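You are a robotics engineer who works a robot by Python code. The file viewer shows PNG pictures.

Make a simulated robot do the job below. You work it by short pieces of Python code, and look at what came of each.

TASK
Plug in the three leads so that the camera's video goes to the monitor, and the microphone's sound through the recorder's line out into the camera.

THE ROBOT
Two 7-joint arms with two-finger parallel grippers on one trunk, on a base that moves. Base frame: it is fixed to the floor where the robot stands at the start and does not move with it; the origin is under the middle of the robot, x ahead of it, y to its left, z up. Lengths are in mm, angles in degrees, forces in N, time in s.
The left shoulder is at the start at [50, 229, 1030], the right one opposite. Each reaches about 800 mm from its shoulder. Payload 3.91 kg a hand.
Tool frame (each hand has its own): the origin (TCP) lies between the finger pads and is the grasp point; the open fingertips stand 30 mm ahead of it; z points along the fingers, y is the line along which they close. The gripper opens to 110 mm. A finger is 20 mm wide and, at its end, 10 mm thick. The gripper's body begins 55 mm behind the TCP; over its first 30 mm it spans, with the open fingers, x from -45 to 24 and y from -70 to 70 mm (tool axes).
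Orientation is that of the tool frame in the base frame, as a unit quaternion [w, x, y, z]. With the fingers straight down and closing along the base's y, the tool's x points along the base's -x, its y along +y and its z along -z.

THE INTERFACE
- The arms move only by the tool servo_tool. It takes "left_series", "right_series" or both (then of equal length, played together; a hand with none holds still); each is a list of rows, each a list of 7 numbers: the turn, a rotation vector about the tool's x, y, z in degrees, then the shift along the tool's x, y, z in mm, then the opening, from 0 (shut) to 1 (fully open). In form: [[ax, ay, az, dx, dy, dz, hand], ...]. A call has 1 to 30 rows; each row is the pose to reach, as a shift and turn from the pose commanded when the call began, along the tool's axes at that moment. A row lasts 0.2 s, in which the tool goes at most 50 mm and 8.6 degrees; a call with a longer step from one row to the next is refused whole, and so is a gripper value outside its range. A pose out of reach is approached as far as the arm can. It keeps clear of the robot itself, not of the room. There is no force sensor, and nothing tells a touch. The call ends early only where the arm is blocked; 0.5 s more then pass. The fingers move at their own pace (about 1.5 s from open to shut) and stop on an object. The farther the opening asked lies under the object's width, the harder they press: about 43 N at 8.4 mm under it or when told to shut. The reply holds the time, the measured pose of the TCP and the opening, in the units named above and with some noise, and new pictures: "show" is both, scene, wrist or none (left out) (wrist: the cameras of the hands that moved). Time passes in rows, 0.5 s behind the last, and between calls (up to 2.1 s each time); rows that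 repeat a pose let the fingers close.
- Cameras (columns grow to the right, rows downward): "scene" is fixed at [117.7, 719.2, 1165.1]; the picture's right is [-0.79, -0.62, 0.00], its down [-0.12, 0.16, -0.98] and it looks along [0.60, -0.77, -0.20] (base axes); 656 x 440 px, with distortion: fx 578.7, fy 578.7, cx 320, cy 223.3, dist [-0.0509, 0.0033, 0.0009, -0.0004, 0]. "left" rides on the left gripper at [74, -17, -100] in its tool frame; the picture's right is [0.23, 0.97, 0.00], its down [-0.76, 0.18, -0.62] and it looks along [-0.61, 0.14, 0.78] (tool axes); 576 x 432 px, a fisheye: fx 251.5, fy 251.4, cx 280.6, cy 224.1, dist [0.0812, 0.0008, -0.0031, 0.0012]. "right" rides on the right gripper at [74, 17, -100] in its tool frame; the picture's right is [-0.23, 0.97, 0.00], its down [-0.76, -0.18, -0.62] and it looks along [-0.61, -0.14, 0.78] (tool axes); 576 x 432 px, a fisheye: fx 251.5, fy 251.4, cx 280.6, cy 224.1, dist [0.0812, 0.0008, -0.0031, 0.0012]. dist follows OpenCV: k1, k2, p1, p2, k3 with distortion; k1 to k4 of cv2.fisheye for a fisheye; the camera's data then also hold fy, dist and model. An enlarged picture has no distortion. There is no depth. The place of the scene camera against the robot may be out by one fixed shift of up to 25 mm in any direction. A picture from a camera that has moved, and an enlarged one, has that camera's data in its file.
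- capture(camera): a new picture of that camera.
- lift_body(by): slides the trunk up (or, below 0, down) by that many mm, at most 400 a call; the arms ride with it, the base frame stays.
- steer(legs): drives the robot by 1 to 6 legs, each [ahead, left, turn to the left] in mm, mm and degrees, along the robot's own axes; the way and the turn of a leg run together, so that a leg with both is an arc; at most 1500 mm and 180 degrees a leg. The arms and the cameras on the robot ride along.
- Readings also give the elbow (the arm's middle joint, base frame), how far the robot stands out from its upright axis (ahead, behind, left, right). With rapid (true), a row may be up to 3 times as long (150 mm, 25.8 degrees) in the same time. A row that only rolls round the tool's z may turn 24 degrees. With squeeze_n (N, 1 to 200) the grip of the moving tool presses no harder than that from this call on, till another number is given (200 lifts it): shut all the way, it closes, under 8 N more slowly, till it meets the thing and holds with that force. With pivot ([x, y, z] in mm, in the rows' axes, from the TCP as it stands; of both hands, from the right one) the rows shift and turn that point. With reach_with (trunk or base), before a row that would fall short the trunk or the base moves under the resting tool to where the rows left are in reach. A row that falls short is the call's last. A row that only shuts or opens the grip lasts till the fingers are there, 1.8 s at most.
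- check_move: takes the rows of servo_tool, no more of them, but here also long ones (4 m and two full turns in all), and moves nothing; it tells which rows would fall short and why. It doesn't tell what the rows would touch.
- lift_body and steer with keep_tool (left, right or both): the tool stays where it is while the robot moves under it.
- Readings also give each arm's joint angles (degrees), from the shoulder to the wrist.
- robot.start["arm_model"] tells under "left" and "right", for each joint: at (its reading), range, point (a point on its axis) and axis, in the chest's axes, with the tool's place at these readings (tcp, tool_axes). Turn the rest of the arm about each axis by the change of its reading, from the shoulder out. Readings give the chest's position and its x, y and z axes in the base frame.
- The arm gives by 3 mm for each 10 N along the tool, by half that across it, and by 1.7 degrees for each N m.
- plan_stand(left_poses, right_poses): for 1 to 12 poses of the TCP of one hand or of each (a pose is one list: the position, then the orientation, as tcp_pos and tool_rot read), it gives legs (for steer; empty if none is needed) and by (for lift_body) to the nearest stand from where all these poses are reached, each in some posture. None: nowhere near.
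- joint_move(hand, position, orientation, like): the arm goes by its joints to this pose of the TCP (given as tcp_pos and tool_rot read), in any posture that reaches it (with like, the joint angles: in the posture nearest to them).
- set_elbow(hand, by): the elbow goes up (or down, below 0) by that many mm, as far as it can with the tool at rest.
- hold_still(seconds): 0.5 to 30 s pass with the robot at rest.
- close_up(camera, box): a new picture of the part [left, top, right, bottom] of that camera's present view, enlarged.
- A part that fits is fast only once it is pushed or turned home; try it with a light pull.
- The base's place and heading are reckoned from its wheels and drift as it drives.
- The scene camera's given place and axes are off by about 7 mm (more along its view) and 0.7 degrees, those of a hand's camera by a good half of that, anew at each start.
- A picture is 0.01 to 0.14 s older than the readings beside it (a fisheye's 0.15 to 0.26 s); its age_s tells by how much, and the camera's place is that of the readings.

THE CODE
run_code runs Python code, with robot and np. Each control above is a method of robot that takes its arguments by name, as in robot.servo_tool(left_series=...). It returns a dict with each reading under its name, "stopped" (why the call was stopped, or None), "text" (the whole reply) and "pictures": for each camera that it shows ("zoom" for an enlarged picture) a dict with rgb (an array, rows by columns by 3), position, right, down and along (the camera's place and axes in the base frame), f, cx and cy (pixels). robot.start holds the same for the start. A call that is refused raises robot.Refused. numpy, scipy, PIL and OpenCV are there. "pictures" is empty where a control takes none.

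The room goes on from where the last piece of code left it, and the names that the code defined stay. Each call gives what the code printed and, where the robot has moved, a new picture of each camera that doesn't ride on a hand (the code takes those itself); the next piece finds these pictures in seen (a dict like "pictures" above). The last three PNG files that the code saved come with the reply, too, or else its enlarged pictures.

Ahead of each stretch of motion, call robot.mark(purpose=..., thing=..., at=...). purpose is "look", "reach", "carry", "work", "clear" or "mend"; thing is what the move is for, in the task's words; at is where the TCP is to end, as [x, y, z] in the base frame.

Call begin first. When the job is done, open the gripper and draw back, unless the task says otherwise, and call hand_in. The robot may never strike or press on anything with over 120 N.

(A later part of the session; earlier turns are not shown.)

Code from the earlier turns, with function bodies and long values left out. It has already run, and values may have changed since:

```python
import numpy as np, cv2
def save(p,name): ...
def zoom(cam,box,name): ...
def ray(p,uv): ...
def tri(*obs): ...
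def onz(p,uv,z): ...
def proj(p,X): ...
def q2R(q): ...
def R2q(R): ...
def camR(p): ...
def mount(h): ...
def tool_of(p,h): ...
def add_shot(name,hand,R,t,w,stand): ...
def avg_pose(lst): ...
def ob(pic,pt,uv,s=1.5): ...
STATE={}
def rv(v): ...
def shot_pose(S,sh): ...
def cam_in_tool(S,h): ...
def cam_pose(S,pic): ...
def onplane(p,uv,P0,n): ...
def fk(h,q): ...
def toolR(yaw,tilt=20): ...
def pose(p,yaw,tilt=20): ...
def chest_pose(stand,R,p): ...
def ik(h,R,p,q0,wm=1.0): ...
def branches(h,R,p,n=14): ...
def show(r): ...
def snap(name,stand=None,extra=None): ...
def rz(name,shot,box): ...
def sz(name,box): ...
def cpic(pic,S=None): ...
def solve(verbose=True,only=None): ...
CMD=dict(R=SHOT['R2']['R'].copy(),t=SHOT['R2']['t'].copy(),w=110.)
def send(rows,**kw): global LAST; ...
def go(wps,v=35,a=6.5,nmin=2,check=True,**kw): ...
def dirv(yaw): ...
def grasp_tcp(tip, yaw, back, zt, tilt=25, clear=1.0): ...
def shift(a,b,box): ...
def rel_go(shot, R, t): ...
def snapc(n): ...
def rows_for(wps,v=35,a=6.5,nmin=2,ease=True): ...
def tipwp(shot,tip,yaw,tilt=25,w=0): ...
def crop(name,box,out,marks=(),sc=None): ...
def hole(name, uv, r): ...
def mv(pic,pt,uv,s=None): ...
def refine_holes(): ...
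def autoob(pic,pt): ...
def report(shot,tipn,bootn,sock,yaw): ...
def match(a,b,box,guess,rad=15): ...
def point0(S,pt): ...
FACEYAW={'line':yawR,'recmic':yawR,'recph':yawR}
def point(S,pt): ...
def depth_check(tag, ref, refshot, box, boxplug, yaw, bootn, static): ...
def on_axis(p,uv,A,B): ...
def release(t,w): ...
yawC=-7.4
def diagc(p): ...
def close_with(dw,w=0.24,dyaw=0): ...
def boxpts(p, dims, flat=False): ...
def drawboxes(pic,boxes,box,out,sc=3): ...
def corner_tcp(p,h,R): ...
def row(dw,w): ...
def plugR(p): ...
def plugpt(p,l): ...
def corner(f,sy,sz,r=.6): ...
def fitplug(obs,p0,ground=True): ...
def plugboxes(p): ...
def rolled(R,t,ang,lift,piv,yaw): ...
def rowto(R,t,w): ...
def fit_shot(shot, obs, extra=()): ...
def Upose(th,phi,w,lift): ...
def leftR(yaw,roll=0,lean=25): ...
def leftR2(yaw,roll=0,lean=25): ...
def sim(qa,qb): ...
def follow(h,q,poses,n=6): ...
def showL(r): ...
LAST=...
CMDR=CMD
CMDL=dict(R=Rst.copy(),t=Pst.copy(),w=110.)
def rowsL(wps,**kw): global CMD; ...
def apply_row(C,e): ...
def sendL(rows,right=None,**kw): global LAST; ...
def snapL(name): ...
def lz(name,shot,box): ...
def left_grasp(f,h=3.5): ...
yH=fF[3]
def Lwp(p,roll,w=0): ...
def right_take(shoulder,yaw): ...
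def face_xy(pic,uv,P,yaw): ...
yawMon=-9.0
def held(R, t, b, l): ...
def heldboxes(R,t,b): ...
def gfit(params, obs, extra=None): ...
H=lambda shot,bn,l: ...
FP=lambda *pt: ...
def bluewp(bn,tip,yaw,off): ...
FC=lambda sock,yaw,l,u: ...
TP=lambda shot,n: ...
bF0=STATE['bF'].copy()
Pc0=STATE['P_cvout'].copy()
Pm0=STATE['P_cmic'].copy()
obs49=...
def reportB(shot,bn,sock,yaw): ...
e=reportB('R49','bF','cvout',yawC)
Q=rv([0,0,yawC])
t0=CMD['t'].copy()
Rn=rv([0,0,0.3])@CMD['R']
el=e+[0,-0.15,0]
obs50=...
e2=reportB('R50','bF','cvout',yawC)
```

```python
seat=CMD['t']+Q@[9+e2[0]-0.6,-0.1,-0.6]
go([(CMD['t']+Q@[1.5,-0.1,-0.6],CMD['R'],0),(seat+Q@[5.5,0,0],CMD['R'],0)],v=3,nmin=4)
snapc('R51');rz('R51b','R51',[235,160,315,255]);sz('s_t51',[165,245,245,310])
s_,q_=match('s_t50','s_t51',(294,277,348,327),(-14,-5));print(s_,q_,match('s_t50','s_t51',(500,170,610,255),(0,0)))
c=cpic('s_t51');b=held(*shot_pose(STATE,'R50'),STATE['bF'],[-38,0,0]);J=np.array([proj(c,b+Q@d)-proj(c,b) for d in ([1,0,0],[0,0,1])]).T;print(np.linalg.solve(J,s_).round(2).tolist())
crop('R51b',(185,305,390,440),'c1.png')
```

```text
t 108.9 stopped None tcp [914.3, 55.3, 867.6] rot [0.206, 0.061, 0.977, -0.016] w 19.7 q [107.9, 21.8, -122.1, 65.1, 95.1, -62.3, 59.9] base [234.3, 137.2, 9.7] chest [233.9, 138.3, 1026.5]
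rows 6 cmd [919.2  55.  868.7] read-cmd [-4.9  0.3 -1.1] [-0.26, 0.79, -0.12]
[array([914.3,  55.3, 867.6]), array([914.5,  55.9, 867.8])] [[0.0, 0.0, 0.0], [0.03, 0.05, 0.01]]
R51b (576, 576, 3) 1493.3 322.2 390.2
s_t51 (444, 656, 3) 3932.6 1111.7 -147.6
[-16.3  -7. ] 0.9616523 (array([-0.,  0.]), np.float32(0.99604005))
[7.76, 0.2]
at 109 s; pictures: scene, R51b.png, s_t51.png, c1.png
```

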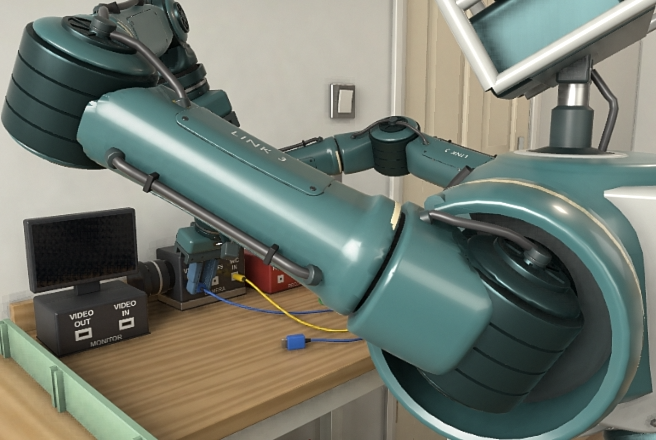

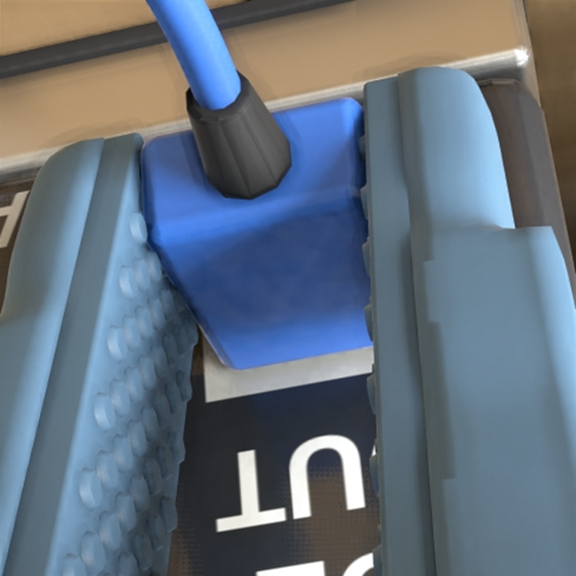

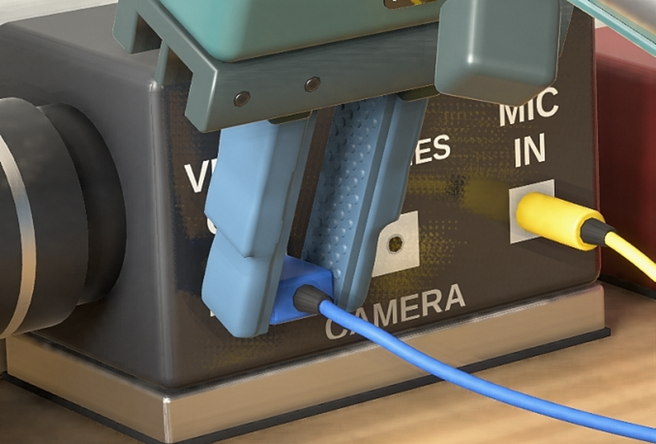

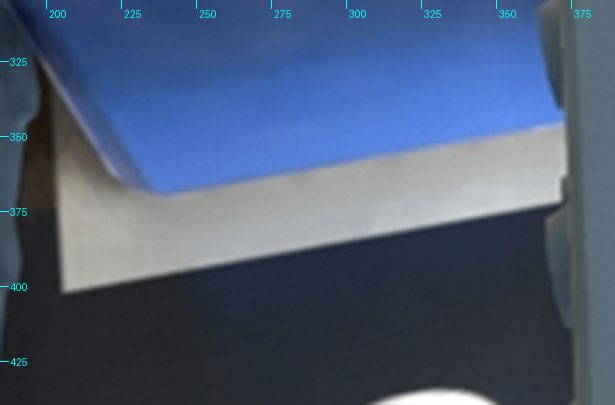

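```python
def blue_move(tag,ref,box,boxplug,static,shot,bn,guess=(0,0)):
    snapc(tag);sz('s_'+tag,box);s_,q_=match(ref,'s_'+tag,boxplug,guess);c=cpic('s_'+tag);b=held(*shot_pose(STATE,shot),STATE[bn],[-38,0,0]);J=np.array([proj(c,b+Q@d)-proj(c,b) for d in ([1,0,0],[0,0,1])]).T
    print('plug along,up',np.linalg.solve(J,s_).round(2).tolist(),q_,'device',match(ref,'s_'+tag,static,(0,0)))
go([(seat+Q@[7.5,0,0],CMD['R'],0)],v=4,nmin=3)
blue_move('R52','s_t51',[165,245,245,310],(278,270,332,320),(130,380,220,440-12-4),'R50','bF') if False else blue_move('R52','s_t51',[165,245,245,310],(278,270,332,320),(120,340,220,420),'R50','bF')
rz('R52b','R52',[235,160,315,255]);print('face',match('R51b','R52b',(210,385,370,535),(0,0),10),'plug',match('R51b','R52b',(215,330,365,380),(0,0),10))
```

```text
t 109.6 stopped None tcp [914.6, 55.4, 867.7] rot [0.204, 0.062, 0.977, -0.017] w 19.7 q [107.7, 21.6, -121.9, 64.5, 95.4, -62.6, 59.4] base [234.2, 137.2, 9.7] chest [233.6, 138.3, 1026.5]
rows 3 cmd [921.2  54.7 868.7] read-cmd [-6.6  0.7 -1. ] [-0.33, 1.01, -0.26]
[array([914.6,  55.4, 867.7]), array([914.6,  55.5, 867.6])] [[0.0, 0.0, 0.0], [0.05, 0.02, 0.12]]
s_R52 (444, 656, 3) 3932.6 1111.7 -147.6
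plug along,up [0.21, 0.04] 0.9806462 device (array([-0.5, -0.1]), np.float32(0.9954342))
R52b (576, 576, 3) 1493.3 322.2 390.2
face (array([-1. , -0.4]), np.float32(0.9974306)) plug (array([-0.6, -0.1]), np.float32(0.9978916))
at 110 s; pictures: scene, R52.png, s_R52.png, R52b.png
```

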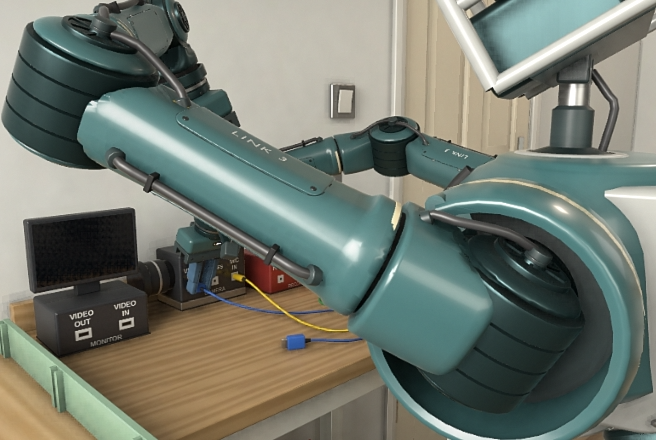

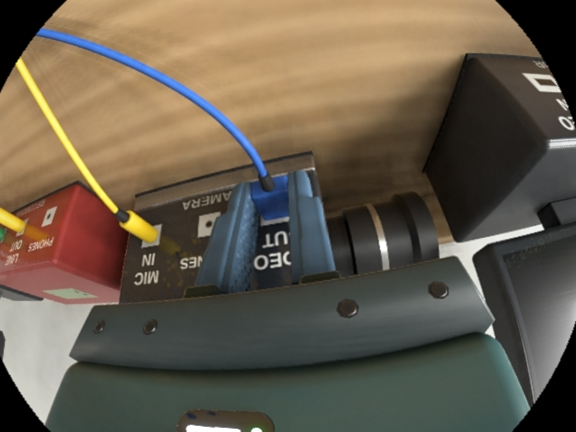

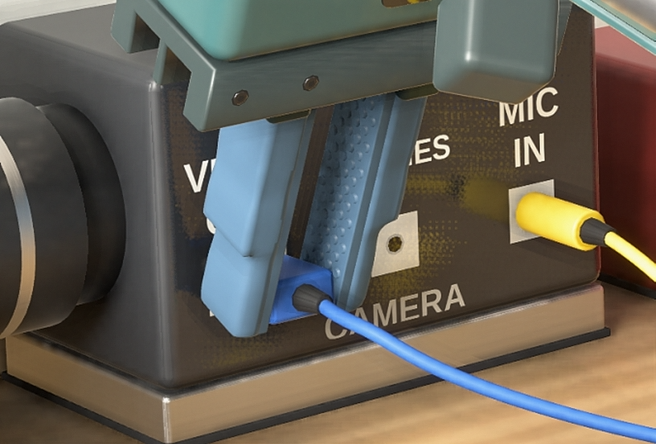

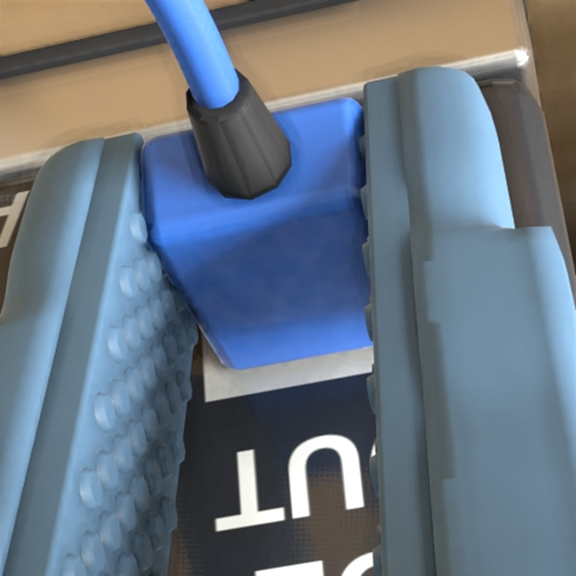

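```python
go([(seat+Q@[-0.7,0,0],CMD['R'],0)],v=5,nmin=3)
blue_move('R53','s_R52',[165,245,245,310],(278,270,332,320),(120,340,220,420),'R50','bF')
rz('R53b','R53',[235,160,315,255]);print('face',match('R52b','R53b',(210,385,370,535),(0,0),10),'plug',match('R52b','R53b',(215,330,365,380),(0,0),10))
sz('s_n53',[265,318,335,365]);snapL('L9');lz('L9a','L9',[120,40,330,220])
```

```text
t 110.7 stopped None tcp [914.2, 55.3, 867.2] rot [0.211, 0.06, 0.975, -0.014] w 19.7 q [108.2, 22.3, -122.1, 66.4, 94.0, -61.8, 60.9] base [234.4, 137.2, 9.7] chest [234.5, 138.5, 1028.3]
rows 4 cmd [913.1  55.8 868.7] read-cmd [ 1.1 -0.5 -1.5] [-0.09, 0.17, 0.03]
[array([914.2,  55.3, 867.2]), array([914.7,  55. , 867.4])] [[0.0, 0.0, 0.0], [-0.08, -0.04, 0.05]]
s_R53 (444, 656, 3) 3932.6 1111.7 -147.6
plug along,up [0.01, -0.49] 0.9854719 device (array([-0.,  0.]), np.float32(0.9988389))
R53b (576, 576, 3) 1493.3 322.2 390.2
face (array([1.3, 1.3]), np.float32(0.9948235)) plug (array([-0.4,  0.6]), np.float32(0.9913986))
s_n53 (444, 656, 3) 5409.8 515.3 -885.7
L9a (576, 576, 3) 534.6 452.5 551.9
at 111 s; pictures: scene, s_n53.png, L9.png, L9a.png
```

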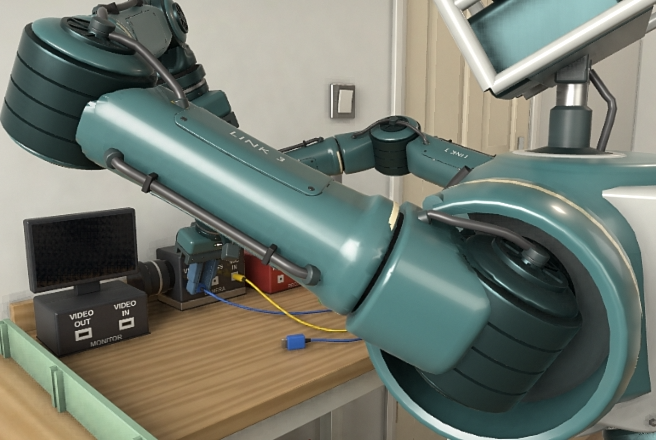

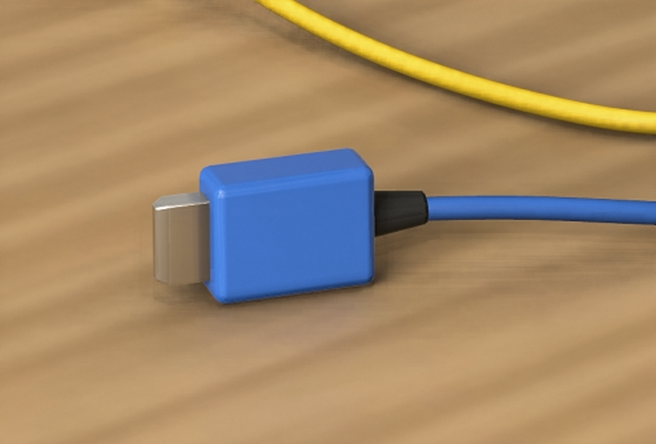

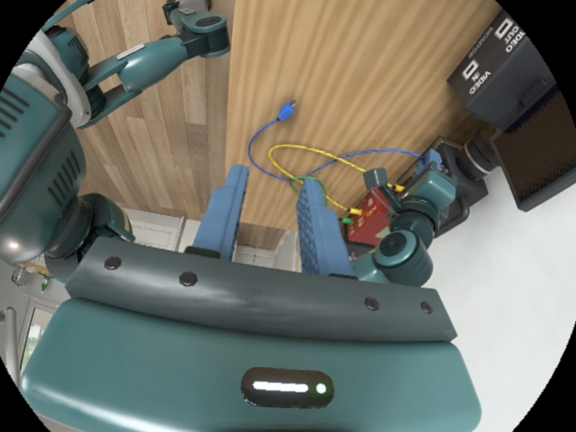

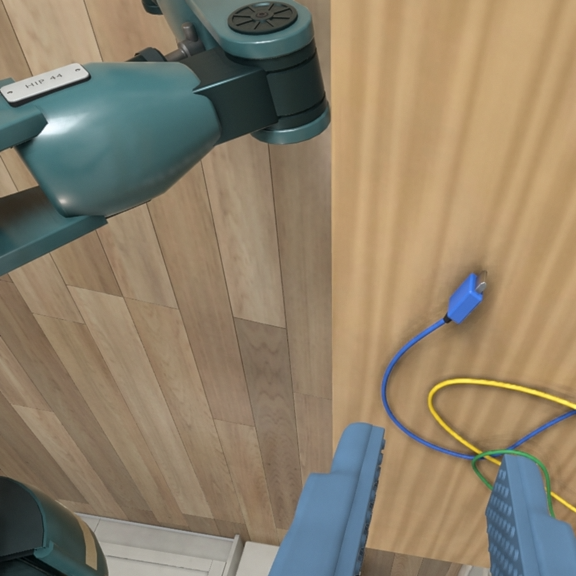

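```python
DIM=np.array([28,11,20.])
ZT=800.8
fN=fitplug([('s_n53',corner(1,1,-1),(219,302),2),('s_n53',corner(0,1,-1),(373,283),2),('s_n53',corner(0,1,1),(372,170),2),('s_n53',corner(0,-1,1),(351,150),2),('s_n53',corner(1,-1,1),(203,168),2),('s_n53',corner(1,1,1),(218,188),2),('s_n53',[-38,0,0],(427,207),2),
  ('L9a',[-38,0,0],(445,320),2),('L9a',corner(0,1,1),(448,312),3)],[680,80,811,55,0,0])
gL,RL_=left_grasp(fN);print(gL)
hov=gL+[0,0,26]+dirv(fN[3])*5
robot.mark(purpose='clear',thing="blue plug in the camera's video out",at=(seat+Q@[0.8,0,0]).tolist())
d=CMD['R'].T@(seat+Q@[0.8,0,0]-CMD['t']);send([[0,0,0,*map(float,d),27/110],[0,0,0,*map(float,d),34/110]])
t0=CMD['t'].copy()
wr=[(t0+Q@[-16,0,30],CMD['R'],34),((810,20,970),toolR(35,25),36),((750,0,1010),toolR(80,25),38)]
wl=[(hov+[-10,50,110],leftR((yH+fN[3])/2),32),(hov,RL_,32)]
rr=rows_for(wr,v=35,a=7.5);rl=rowsL(wl,v=35,a=7.5);n_=max(len(rr),len(rl));rr=rows_for(wr,v=35,a=7.5,nmin=n_);rl=rowsL(wl,v=35,a=7.5,nmin=n_);print(len(rr),len(rl))
print(robot.check_move(left_series=rl,right_series=rr)['text'])
robot.mark(purpose='reach',thing='second blue plug, left hand to turn it flat',at=gL.tolist())
sendL(rl,right=rr)
snapL('L10');lz('L10a','L10',[205,110,365,260]);snapc('R54');sz('s_t54',[235,305,335,372])
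```

```text
fit [673.6, 90.1, 812.1, 58.1, 0.8, 2.8] res [-0.1, -1.4, 0.3, -1.6, 0.5, 0.3, 1.8, 1.3, -1.1, 1.3, -0.1, 0.5, -1.4, 0.8, 0.7, 0.5, 0.2, 1.9, 1.3]
[679.2  99.1 835.7]
t 111.3 stopped None tcp [914.5, 54.8, 867.2] rot [0.211, 0.06, 0.975, -0.014] w 34.9 q [108.0, 22.1, -122.0, 65.9, 94.1, -61.9, 60.7] base [234.3, 137.2, 9.7] chest [234.2, 138.6, 1028.3]
rows 2 cmd [914.6  55.6 868.7] read-cmd [-0.1 -0.8 -1.5] [-0.09, 0.17, 0.03]
18 18
every row is in reach
t 115.5 stopped None L tcp [682.3, 104.3, 862.3] rot [0.106, 0.852, 0.476, -0.19] w 31.5 q [96.4, 2.1, -98.7, 71.1, 122.2, -73.6, -68.0] elbow [551.0, 417.0, 1062.8] R tcp [748.7, -0.1, 1010.3] base [234.3, 137.2, 9.7] chest [235.5, 138.2, 1029.0]
rows 18 cmd [681.9 103.4 861.7] read-cmd [0.4 0.9 0.6] [-0.11, 0.08, 0.33]
L10a (576, 576, 3) 834.4 271.0 432.1
[array([ 748.7,   -0.1, 1010.3]), array([ 751.2,    0.2, 1010.9])] [[0.0, 0.0, 0.0], [-0.06, -0.11, -0.03]]
s_t54 (444, 656, 3) 3783.2 557.6 -533.4
at 116 s; pictures: scene, L10a.png, R54.png, s_t54.png
```

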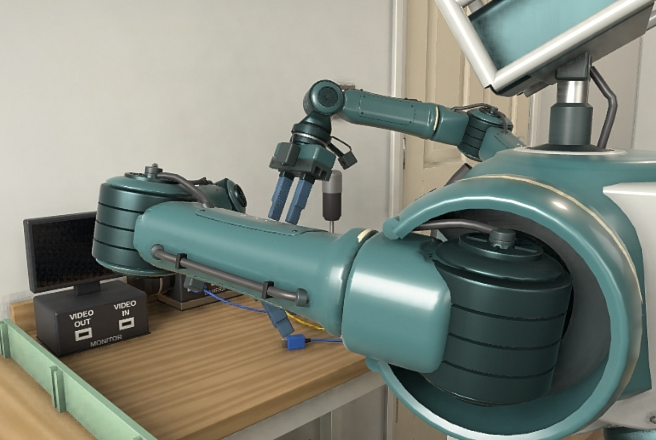

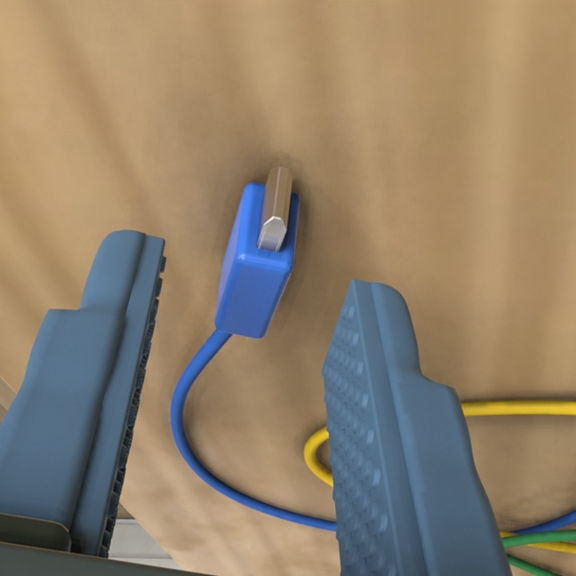

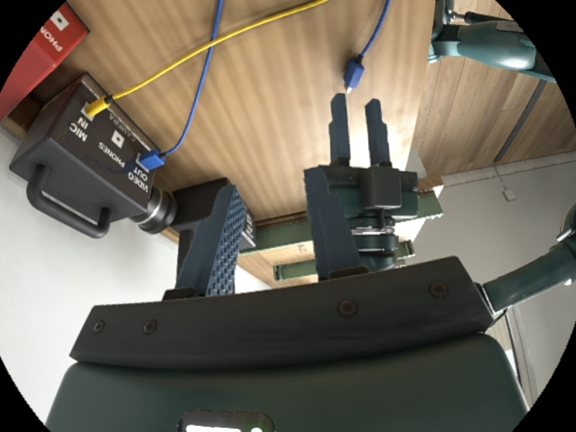

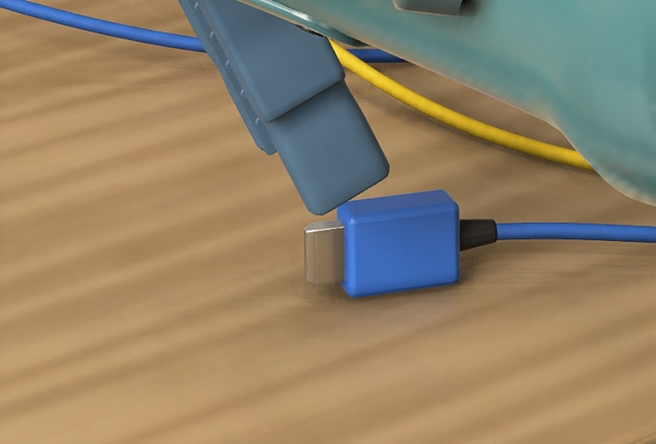

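```python
STATE['pN']=fN.copy()
PP=lambda l:(lambda S:plugpt(S['pN'],l))
obsN=[('s_n53',PP(corner(1,1,-1)),(219,302),2),('s_n53',PP(corner(0,1,-1)),(373,283),2),('s_n53',PP(corner(0,1,1)),(372,170),2),('s_n53',PP(corner(0,-1,1)),(351,150),2),('s_n53',PP(corner(1,-1,1)),(203,168),2),('s_n53',PP([-38,0,0]),(427,207),2),
 ('L10a',PP(corner(1,1,-1)),(249,185),2.5),('L10a',PP(corner(1,1,1)),(239,257),2.5),('L10a',PP(corner(1,-1,1)),(291,269),2.5),('L10a',PP(corner(0,1,1)),(217,327),2.5),('L10a',PP(corner(0,-1,1)),(262,336),2.5),('L10a',PP([9.5,0,6.7]),(275,218),2),('L10a',PP([9.5,0,-6.7]),(280,167),2),
 ('s_t54',FP('F','L10',1,1),(266,155),3)]
gfit({'pN':(fN,[3,3,.5,4,1,1]),'shot_L10':(np.zeros(6),[1.5,1.5,1.5,.3,.3,.3])},obsN)
fN=STATE['pN'].copy();gL,RL_=left_grasp(fN);offL=CMDL['t']-shot_pose(STATE,'L10')[1];print(gL,offL)
tg=gL+offL
assert np.linalg.norm((tg-CMDL['t'])[:2])<10
rows=rowsL([(tg+[0,0,11]+dirv(fN[3]),RL_,28),(tg,RL_,22)],v=14);rows.append(rows[-1][:6]+[0])
sendL(rows)
snapL('L11');lz('L11a','L11',[205,110,365,260]);sz('s_t55',[235,305,335,372])
```

```text
pN [674.28, 89.36, 811.72, 58.25, 0.84, 2.15] +- [0.68, 0.78, 0.41, 0.74, 0.48, 0.82]
shot_L10 [-0.34, 1.67, 1.14, 0.01, 0.09, 0.0] +- [0.76, 0.91, 0.6, 0.29, 0.29, 0.29]
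res [-0.0, -1.6, 0.2, -1.9, 0.5, 0.2, 1.8, 0.9, -1.0, 1.0, -1.5, 0.4, -0.8, -0.3, 0.3, 0.5, -1.1, -0.7, 0.5, 1.0, -0.4, 0.4, 0.6, 0.6, 0.2, -1.1, 0.4, -0.1]
[679.9  98.4 835.7] [ 0.1 -2.2 -1.7]
t 117.5 stopped None L tcp [681.5, 98.3, 833.7] rot [0.106, 0.853, 0.475, -0.19] w 10.8 q [94.2, 0.6, -100.9, 70.2, 121.4, -70.7, -68.8] elbow [553.4, 407.1, 1049.4] R tcp [748.8, -0.2, 1010.3] base [234.3, 137.2, 9.7] chest [234.8, 139.6, 1029.9]
rows 6 cmd [680.   96.2 834. ] read-cmd [ 1.5  2.1 -0.3] [-0.12, 0.05, -0.02]
L11a (576, 576, 3) 834.4 271.0 432.1
s_t55 (444, 656, 3) 3783.2 557.6 -533.4
at 118 s; pictures: scene, L11.png, L11a.png, s_t55.png
```

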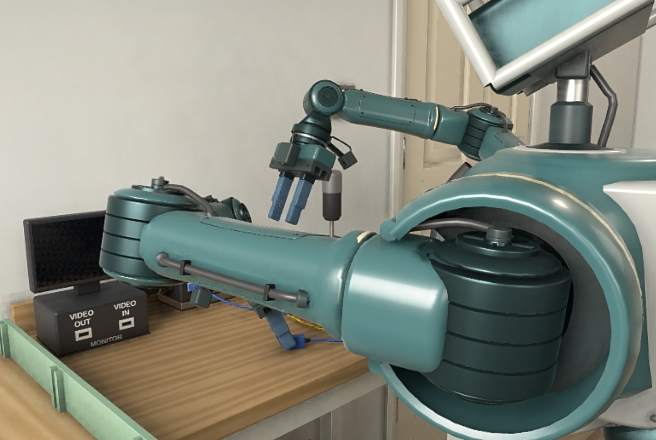

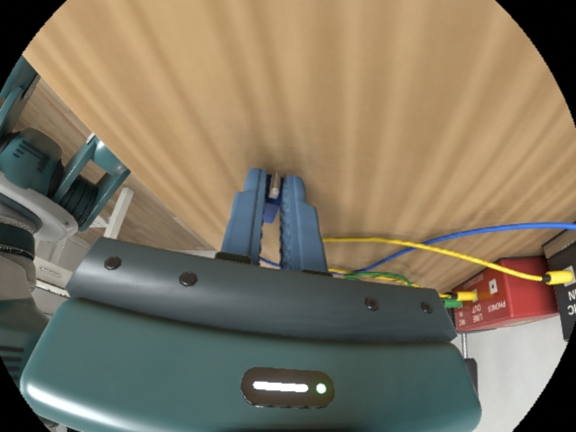

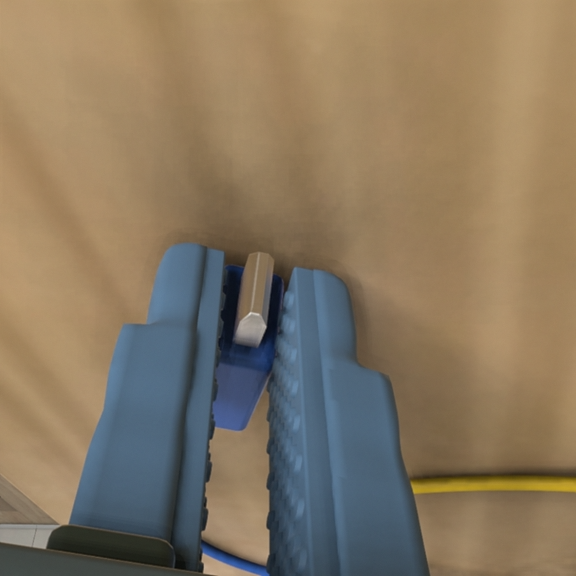

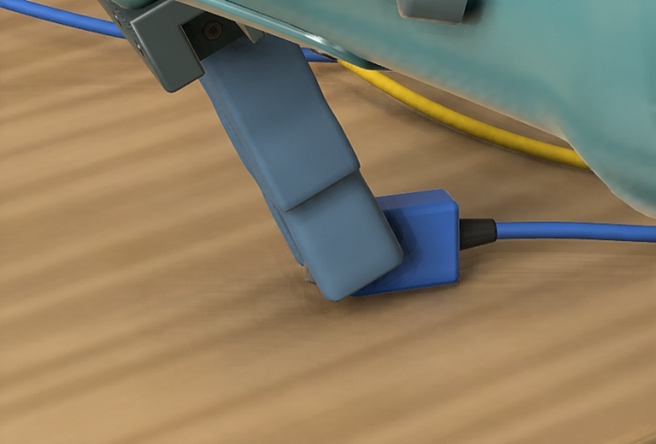

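```python
tL=CMDL['t']-offL;RL0=CMDL['R'].copy();y0=fN[3]
shoulderL=RL0.T@(fN[:3]-tL);shoulderL[1]=0;print('plug shoulder in left tool',shoulderL)
def Lwp(p,yaw,roll,w=0):
    R=rv(dirv(yaw)*roll)@rv([0,0,yaw-y0])@RL0;return (np.array(p,float)-R@shoulderL+offL,R,w)
HO=np.array([720,150,942.])
wps=[Lwp((680,112,848),68,-8),Lwp((700,138,903),80,-42),Lwp(HO,yH,-90)]
rows=rowsL(wps,v=35,a=7.5);print(robot.check_move(left_series=rows)['text'])
fo=follow('left',np.array(LAST['left_joint angles']),[(CMDL['t'],CMDL['R'])]+[(w[0],w[1]) for w in wps])
for o in fo: print(*o)
assert min(o[2][2] for o in fo)>960 and min(o[1] for o in fo)>12
robot.mark(purpose='carry',thing='second blue plug, turn it flat for the hand-over',at=wps[-1][0].tolist())
sendL(rows)
snapL('L12');Rl,tl=shot_pose(STATE,'L12');sh=tl+Rl@shoulderL;print(sh)
gR,RH=right_take(sh,yH);pre=gR-RH[:,2]*26
rows=rows_for([(pre,RH,38)],v=35);print(robot.check_move(right_series=rows)['text'])
robot.mark(purpose='reach',thing='blue plug in the left hand, by its narrow sides',at=gR.tolist())
send(rows)
snapc('R56');rz('R56a','R56',[215,120,365,250]);snapL('L13');lz('L13a','L13',[235,150,355,260])
pH=np.r_[sh,yH,0,-90]
drawboxes('R56a',plugboxes(pH),(130,160,400,440),'c2.png',3)
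c=cpic('L13a');print('R fingers in L',{(a,b):proj(c,point(STATE,('F','R56',a,b))).round(0).tolist() for a in(-1,1) for b in(-1,1)})
drawboxes('L13a',plugboxes(pH),(100,100,400,420),'c3.png',3)
```

```text
plug shoulder in left tool [ 0.5  0.  26.2]
every row is in reach
[ 100.   11. -101.   86.  117.  -60.  -56.] 34 [ 538.  461. 1081.]
[ 114.   23. -112.  115.   65.  -34.   -7.] 29 [ 495.  518. 1142.]
[  86.   30. -105.  123.  -21.  -53.   15.] 21 [ 494.  556. 1006.]
t 120.8 stopped None L tcp [698.1, 164.4, 940.0] rot [0.622, 0.623, 0.335, 0.335] w 10.8 q [85.7, 30.6, -103.9, 123.2, -20.9, -51.9, 14.3] elbow [489.3, 558.4, 1003.9] R tcp [748.8, -0.2, 1010.3] base [234.3, 137.2, 9.7] chest [233.8, 137.8, 1028.3]
rows 15 cmd [697.9 161.8 940.3] read-cmd [ 0.2  2.6 -0.3] [0.07, 0.04, -0.15]
[719.8 149.9 940.5]
every row is in reach
t 122.5 stopped None tcp [714.0, 110.1, 986.9] rot [0.162, -0.638, 0.739, 0.14] w 37.4 q [119.5, 42.7, -104.3, 101.7, 118.9, -67.9, -16.2] base [234.3, 137.2, 9.7] chest [233.8, 137.8, 1027.9]
rows 6 cmd [714.  110.  986.5] read-cmd [0.  0.1 0.4] [-0.26, 0.05, -0.11]
[array([714. , 110.1, 986.9]), array([713.3, 113.9, 987.7])] [[0.0, 0.0, 0.0], [0.25, -0.02, 0.01]]
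R56a (576, 576, 3) 900.6 249.8 441.0
L13a (576, 576, 3) 1160.7 216.8 381.7
R fingers in L {(-1, -1): [340.0, 215.0], (-1, 1): [324.0, 454.0], (1, -1): [258.0, 265.0], (1, 1): [235.0, 489.0]}
at 122 s; pictures: scene, L13a.png, c2.png, c3.png
```

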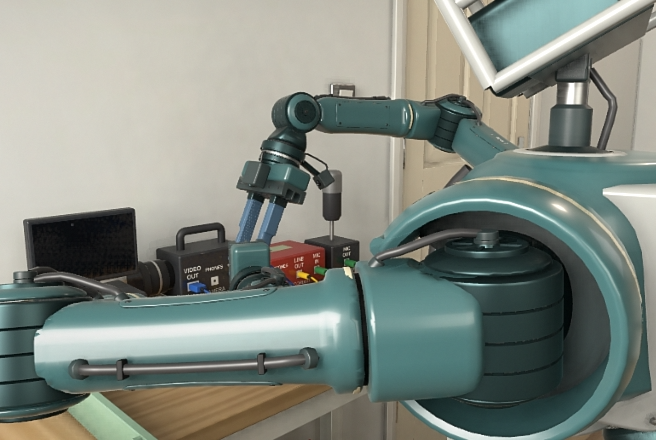

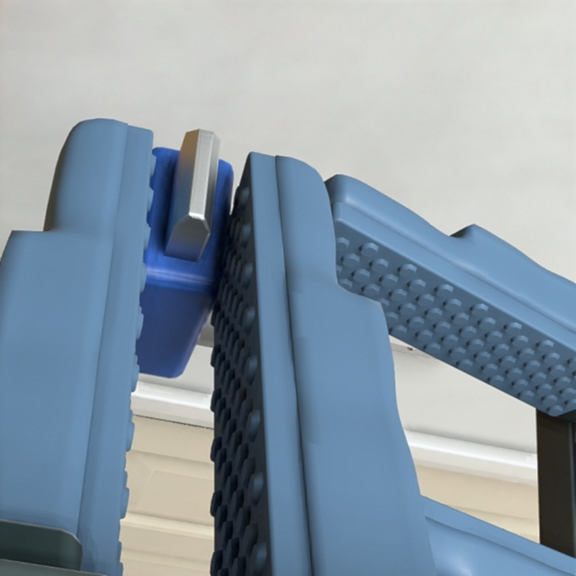

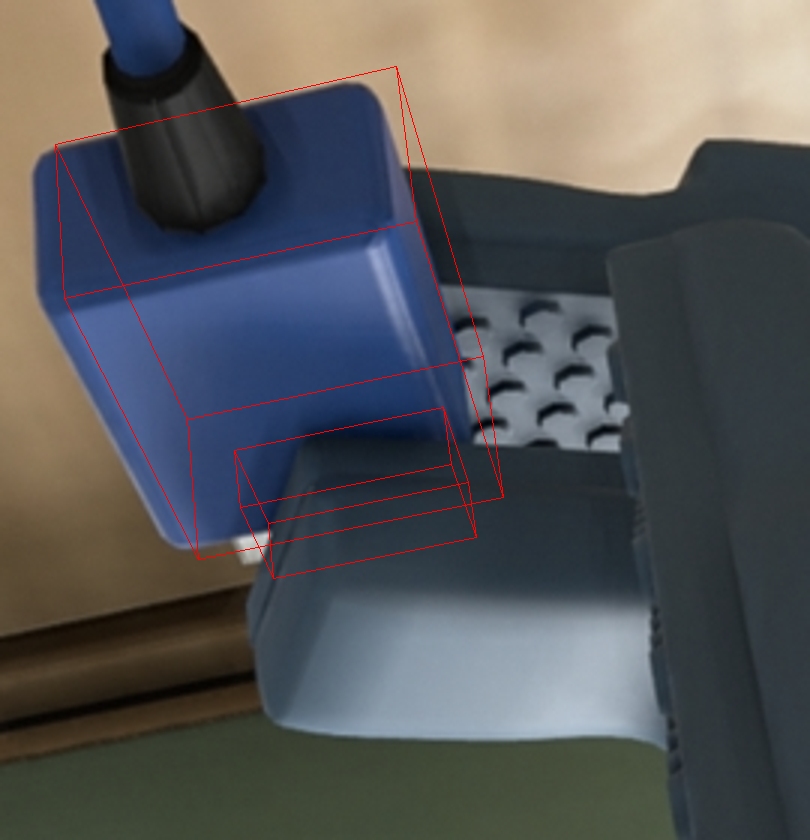

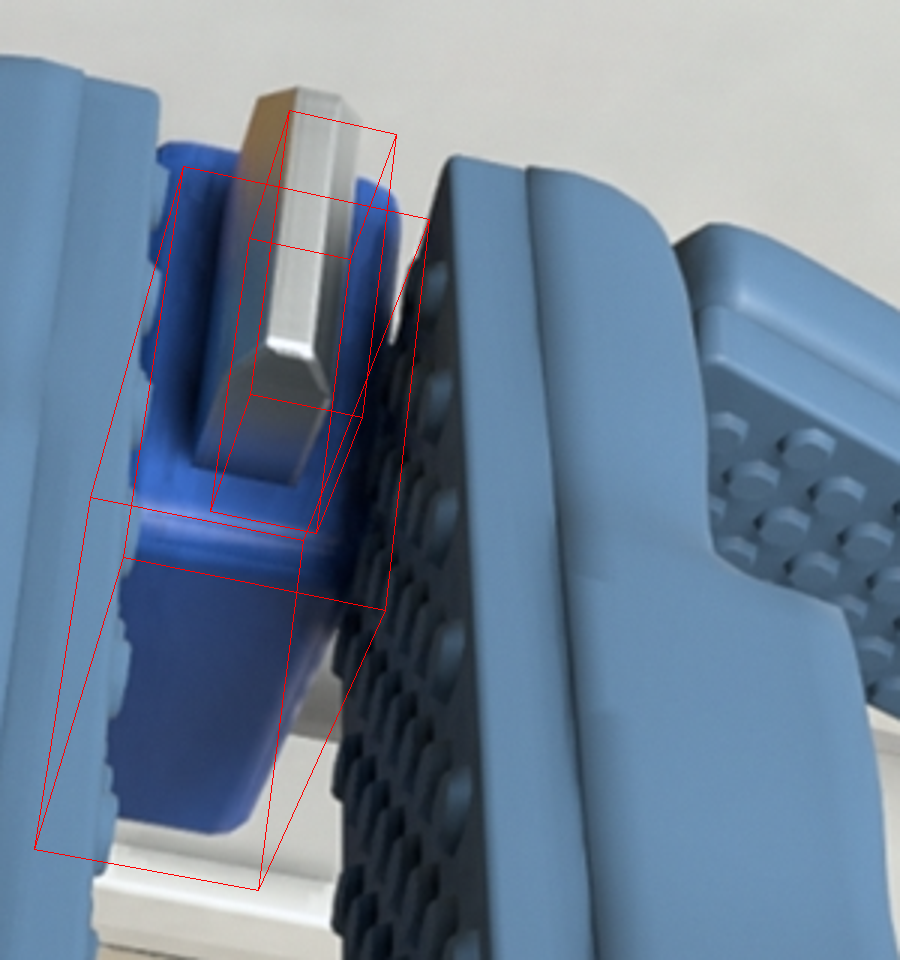

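```python
tg=CMD['t']+CMD['R']@[1.0,-1.1,25.6]
rows=rows_for([(tg,RH,31)],v=12);rows.append(rows[-1][:6]+[0])
send(rows)
snapc('R57');rz('R57a','R57',[215,120,365,250])
assert 18.5<LAST['right_grip_width']<21
robot.mark(purpose='clear',thing='blue plug, left hand lets go',at=(CMDL['t']-CMDL['R'][:,2]*45).tolist())
rows=[[0,0,0,0,0,0,26/110]]+[r_[:6]+[30/110] for r_ in rowsL([(CMDL['t']-CMDL['R'][:,2]*45,CMDL['R'],30)],v=25)]
sendL(rows)
snapc('R58');rz('R58a','R58',[235,150,315,245]);snapL('L14');lz('L14a','L14',[230,110,350,220])
crop('L14a',(120,175,300,400),'c1.png');crop('R58a',(130,110,400,450),'c2.png',sc=3)
```

```text
t 124.0 stopped None tcp [715.7, 119.6, 962.7] rot [0.163, -0.637, 0.74, 0.14] w 19.9 q [116.7, 41.6, -105.2, 102.4, 116.2, -64.8, -15.1] base [234.3, 137.2, 9.7] chest [233.8, 137.8, 1027.9]
rows 6 cmd [716.5 119.7 962.9] read-cmd [-0.8 -0.1 -0.2] [-0.18, -0.0, -0.28]
[array([715.7, 119.6, 962.7]), array([716.4, 120.2, 964.4])] [[0.0, 0.0, 0.0], [0.05, -0.02, -0.05]]
R57a (576, 576, 3) 900.6 249.8 441.0
t 125.7 stopped None L tcp [662.0, 188.4, 941.3] rot [0.621, 0.623, 0.337, 0.336] w 29.6 q [84.9, 36.8, -104.7, 132.2, -22.3, -54.8, 12.4] elbow [468.6, 584.8, 1001.4] R tcp [714.9, 120.0, 963.0] base [234.3, 137.2, 9.7] chest [233.8, 137.8, 1027.9]
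rows 5 cmd [660.3 186.5 940.3] read-cmd [1.7 1.9 1. ] [0.1, 0.15, 0.11]
[array([714.9, 120. , 963. ]), array([714.9, 121.5, 963.2])] [[0.0, 0.0, 0.0], [-0.04, -0.04, -0.12]]
R58a (576, 576, 3) 1484.2 322.4 451.2
L14a (576, 576, 3) 1125.2 241.1 572.1
at 126 s; pictures: scene, L14a.png, c1.png, c2.png
```

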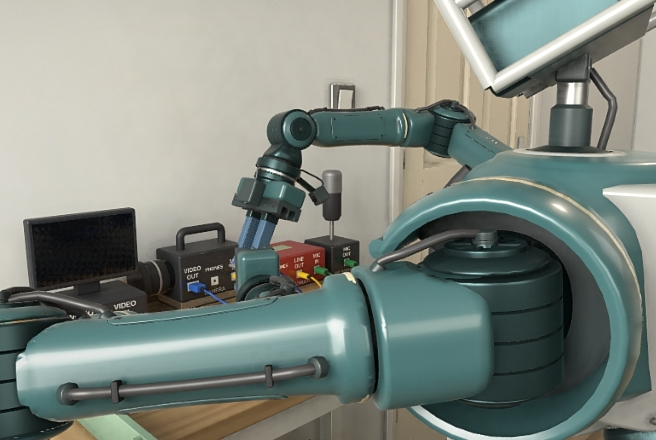

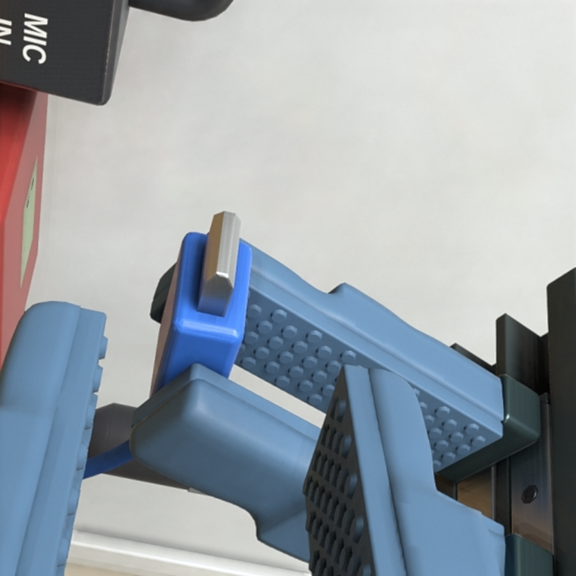

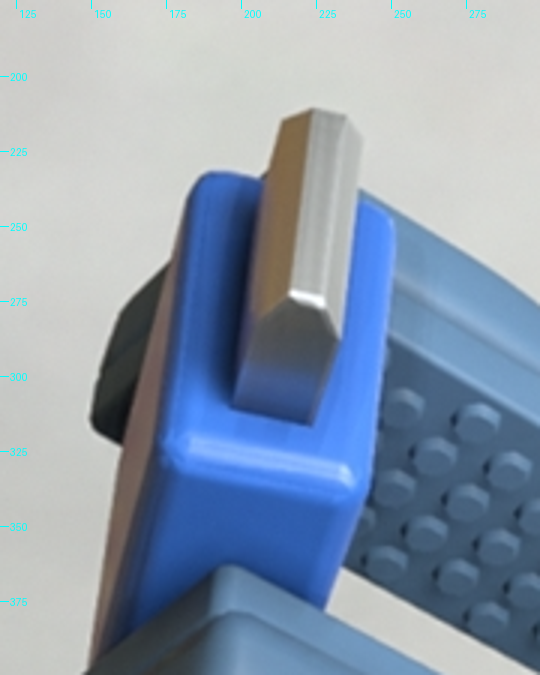

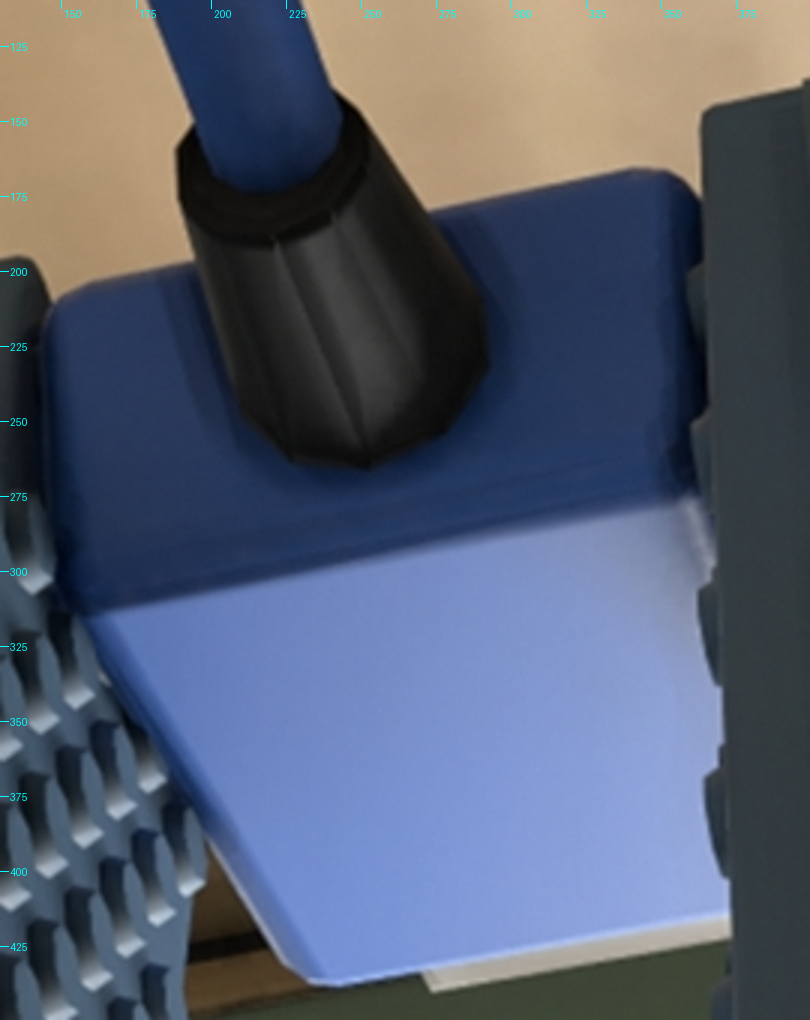

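```python
obsB=[('R58a',H('R58','bN',[-38,0,0]),(220.3,162),3),('R58a',H('R58','bN',[7,-7,2.25]),(274.3,439.7),2),
 ('L14a',H('R58','bN',[0,7,-2.25]),(196.5,310.3),1.5),('L14a',H('R58','bN',[0,7,2.25]),(222,316),1.5),('L14a',H('R58','bN',[9,6.7,0]),(221.5,273.5),2),('L14a',H('R58','bN',[9,-6.7,0]),(229.5,211),2),('L14a',FP('F','R58',-1,1),(196,362),2)]
gfit({'bN':(STATE['bF'],[1.5,1.5,.7,.2]),'shot_L14':(np.zeros(6),[2,2,2,.3,.3,.3])},obsB)
S=STATE['P_vin'];n=dirv(yawMon);FACEYAW['vin']=yawMon
end=bluewp('bN',S-n*8,yawMon,np.array([1.0,0.5,1.5]));print(end[0])
wr=[((765,185,945),toolR(50,25),0),(end[0]-n*30+[0,0,14],toolR(1,25),0),end]
wl=[((640,235,1000),leftR(yH,-62),40),((575,330,1120),leftR(yH,0),60)]
rr=rows_for(wr,v=35,a=7.5);rl=rowsL(wl,v=35,a=7.5);n_=max(len(rr),len(rl));rr=rows_for(wr,v=35,a=7.5,nmin=n_);rl=rowsL(wl,v=35,a=7.5,nmin=n_);print(len(rr),len(rl))
print(robot.check_move(left_series=rl,right_series=rr)['text'])
def spheres(C,row,s):
    R=C['R']@rv(row[:3]);t=C['t']+C['R']@row[3:6]
    return [(t+R@np.array(p,float),r) for p,r in [((0,0,15),22),((0,0,-25),25),((0,30,-80),36),((0,-30,-80),36),((74,20*s,-100),26),((0,0,-140),48),((0,0,-190),50)]]
print([round(min(np.linalg.norm(a-b)-ra-rb for a,ra in spheres(CMDR,x,1) for b,rb in spheres(CMDL,y,-1))) for x,y in zip(rr,rl)])
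for o in follow('left',np.array(LAST['left_joint angles']),[(CMDL['t'],CMDL['R'])]+[(w[0],w[1]) for w in wl]): print(*o)
```

```text
bN [-17.23, 33.09, 24.27, 0.03] +- [0.29, 0.35, 0.42, 0.13]
shot_L14 [-0.75, 0.02, -0.15, 0.01, -0.01, 0.02] +- [0.95, 1.53, 0.43, 0.29, 0.29, 0.29]
res [0.5, 0.2, -0.5, -0.2, -0.6, -0.1, 0.6, 0.2, -0.2, 0.5, 0.3, -0.4, -0.1, -0.2]
[858.6 229.  852.7]
15 15
every row is in reach
[29, 41, 37, 32, 35, 45, 62, 68, 68, 77, 95, 122, 150, 163, 165]
[ 119.   47. -108.  136.   43.  -39.   -1.] 8 [ 406.  617. 1133.]
[ 143.   43. -111.   98.  150.  -88.  -55.] 14 [ 359.  591. 1217.]
at 126 s; pictures: scene
```

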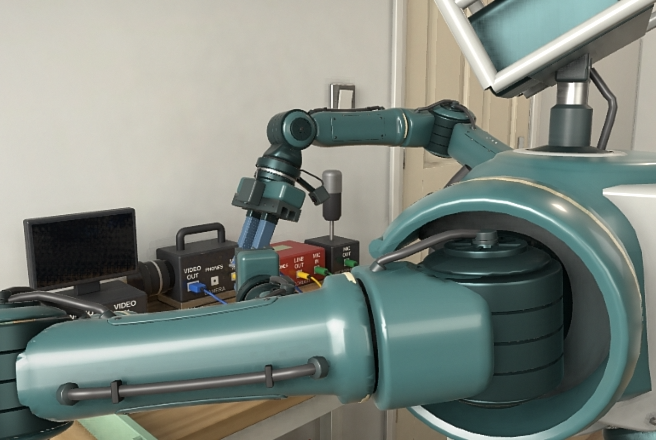

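```python
robot.mark(purpose='carry',thing="blue lead's other plug to the monitor's video in",at=end[0].tolist())
sendL(rl,right=rr);show(LAST)
snapc('R59');rz('R59a','R59',[150,110,400,290]);rz('R59b','R59',[235,160,315,255]);sz('s_t59',[95,275,185,350])
```

```text
t 129.1 stopped None L tcp [574.8, 329.9, 1119.5] rot [0.142, 0.738, 0.639, -0.165] w 59.2 q [139.4, 43.5, -106.2, 97.2, 147.5, -89.3, -52.2] elbow [367.4, 596.5, 1202.8] R tcp [858.8, 228.7, 851.1] base [234.3, 137.2, 9.7] chest [233.9, 137.7, 1028.1]
rows 15 cmd [ 575.  330. 1120.] read-cmd [-0.2 -0.1 -0.5] [-0.13, 0.09, 0.04]
t 129.1 stopped None tcp [858.8, 228.7, 851.1] rot [0.208, 0.075, 0.975, -0.018] w 20.0 q [107.0, -3.8, -126.6, 55.1, 102.6, -63.7, 75.1] base [234.3, 137.2, 9.7] chest [233.9, 137.7, 1028.1]
[array([858.8, 228.7, 851.1]), array([858.1, 229.6, 851.1])] [[0.0, 0.0, 0.0], [-0.08, 0.05, 0.07]]
R59a (576, 576, 3) 511.8 302.6 346.6
R59b (576, 576, 3) 1493.3 322.2 390.2
s_t59 (444, 656, 3) 3379.7 1386.4 -302.6
at 129 s; pictures: scene, R59a.png, R59b.png, s_t59.png
```

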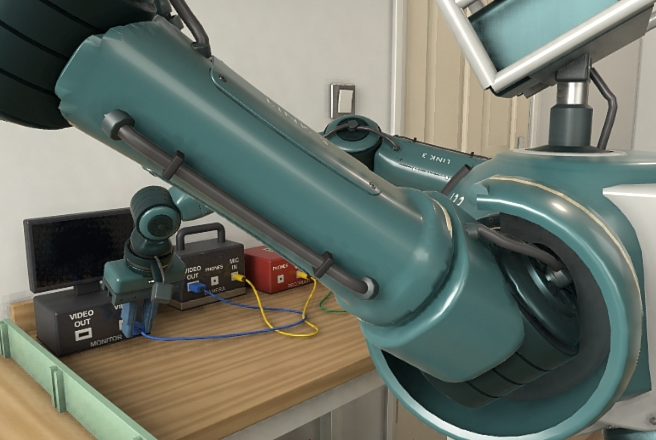

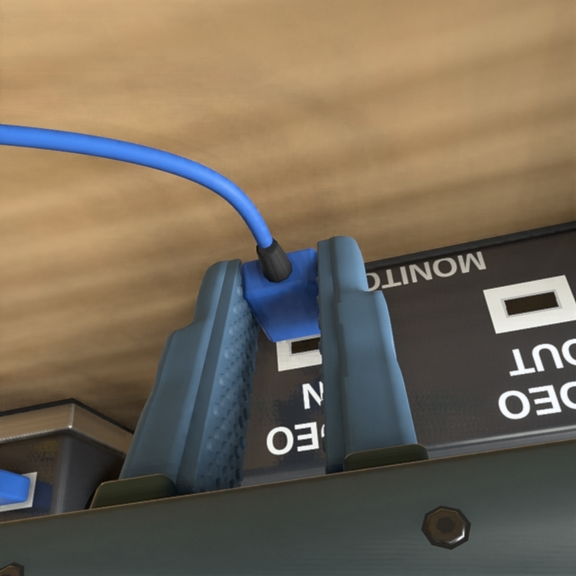

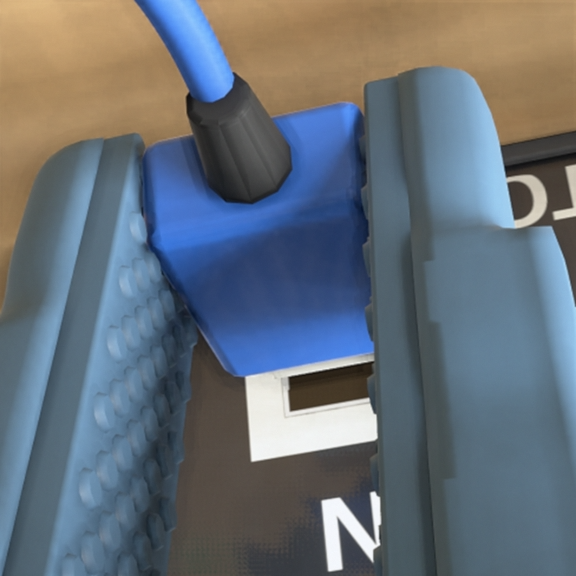

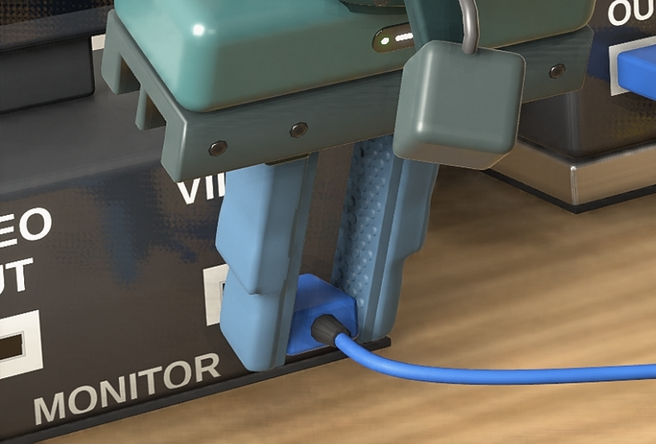

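```python
rz('R59c','R59',[355,175,425,235])
crop('R59b',(225,335,390,480),'c1.png');crop('s_t59',(190,250,370,365),'c2.png',sc=5)
```

```text
R59c (576, 576, 3) 1739.3 -526.7 433.9
at 129 s; pictures: R59c.png, c1.png, c2.png
```

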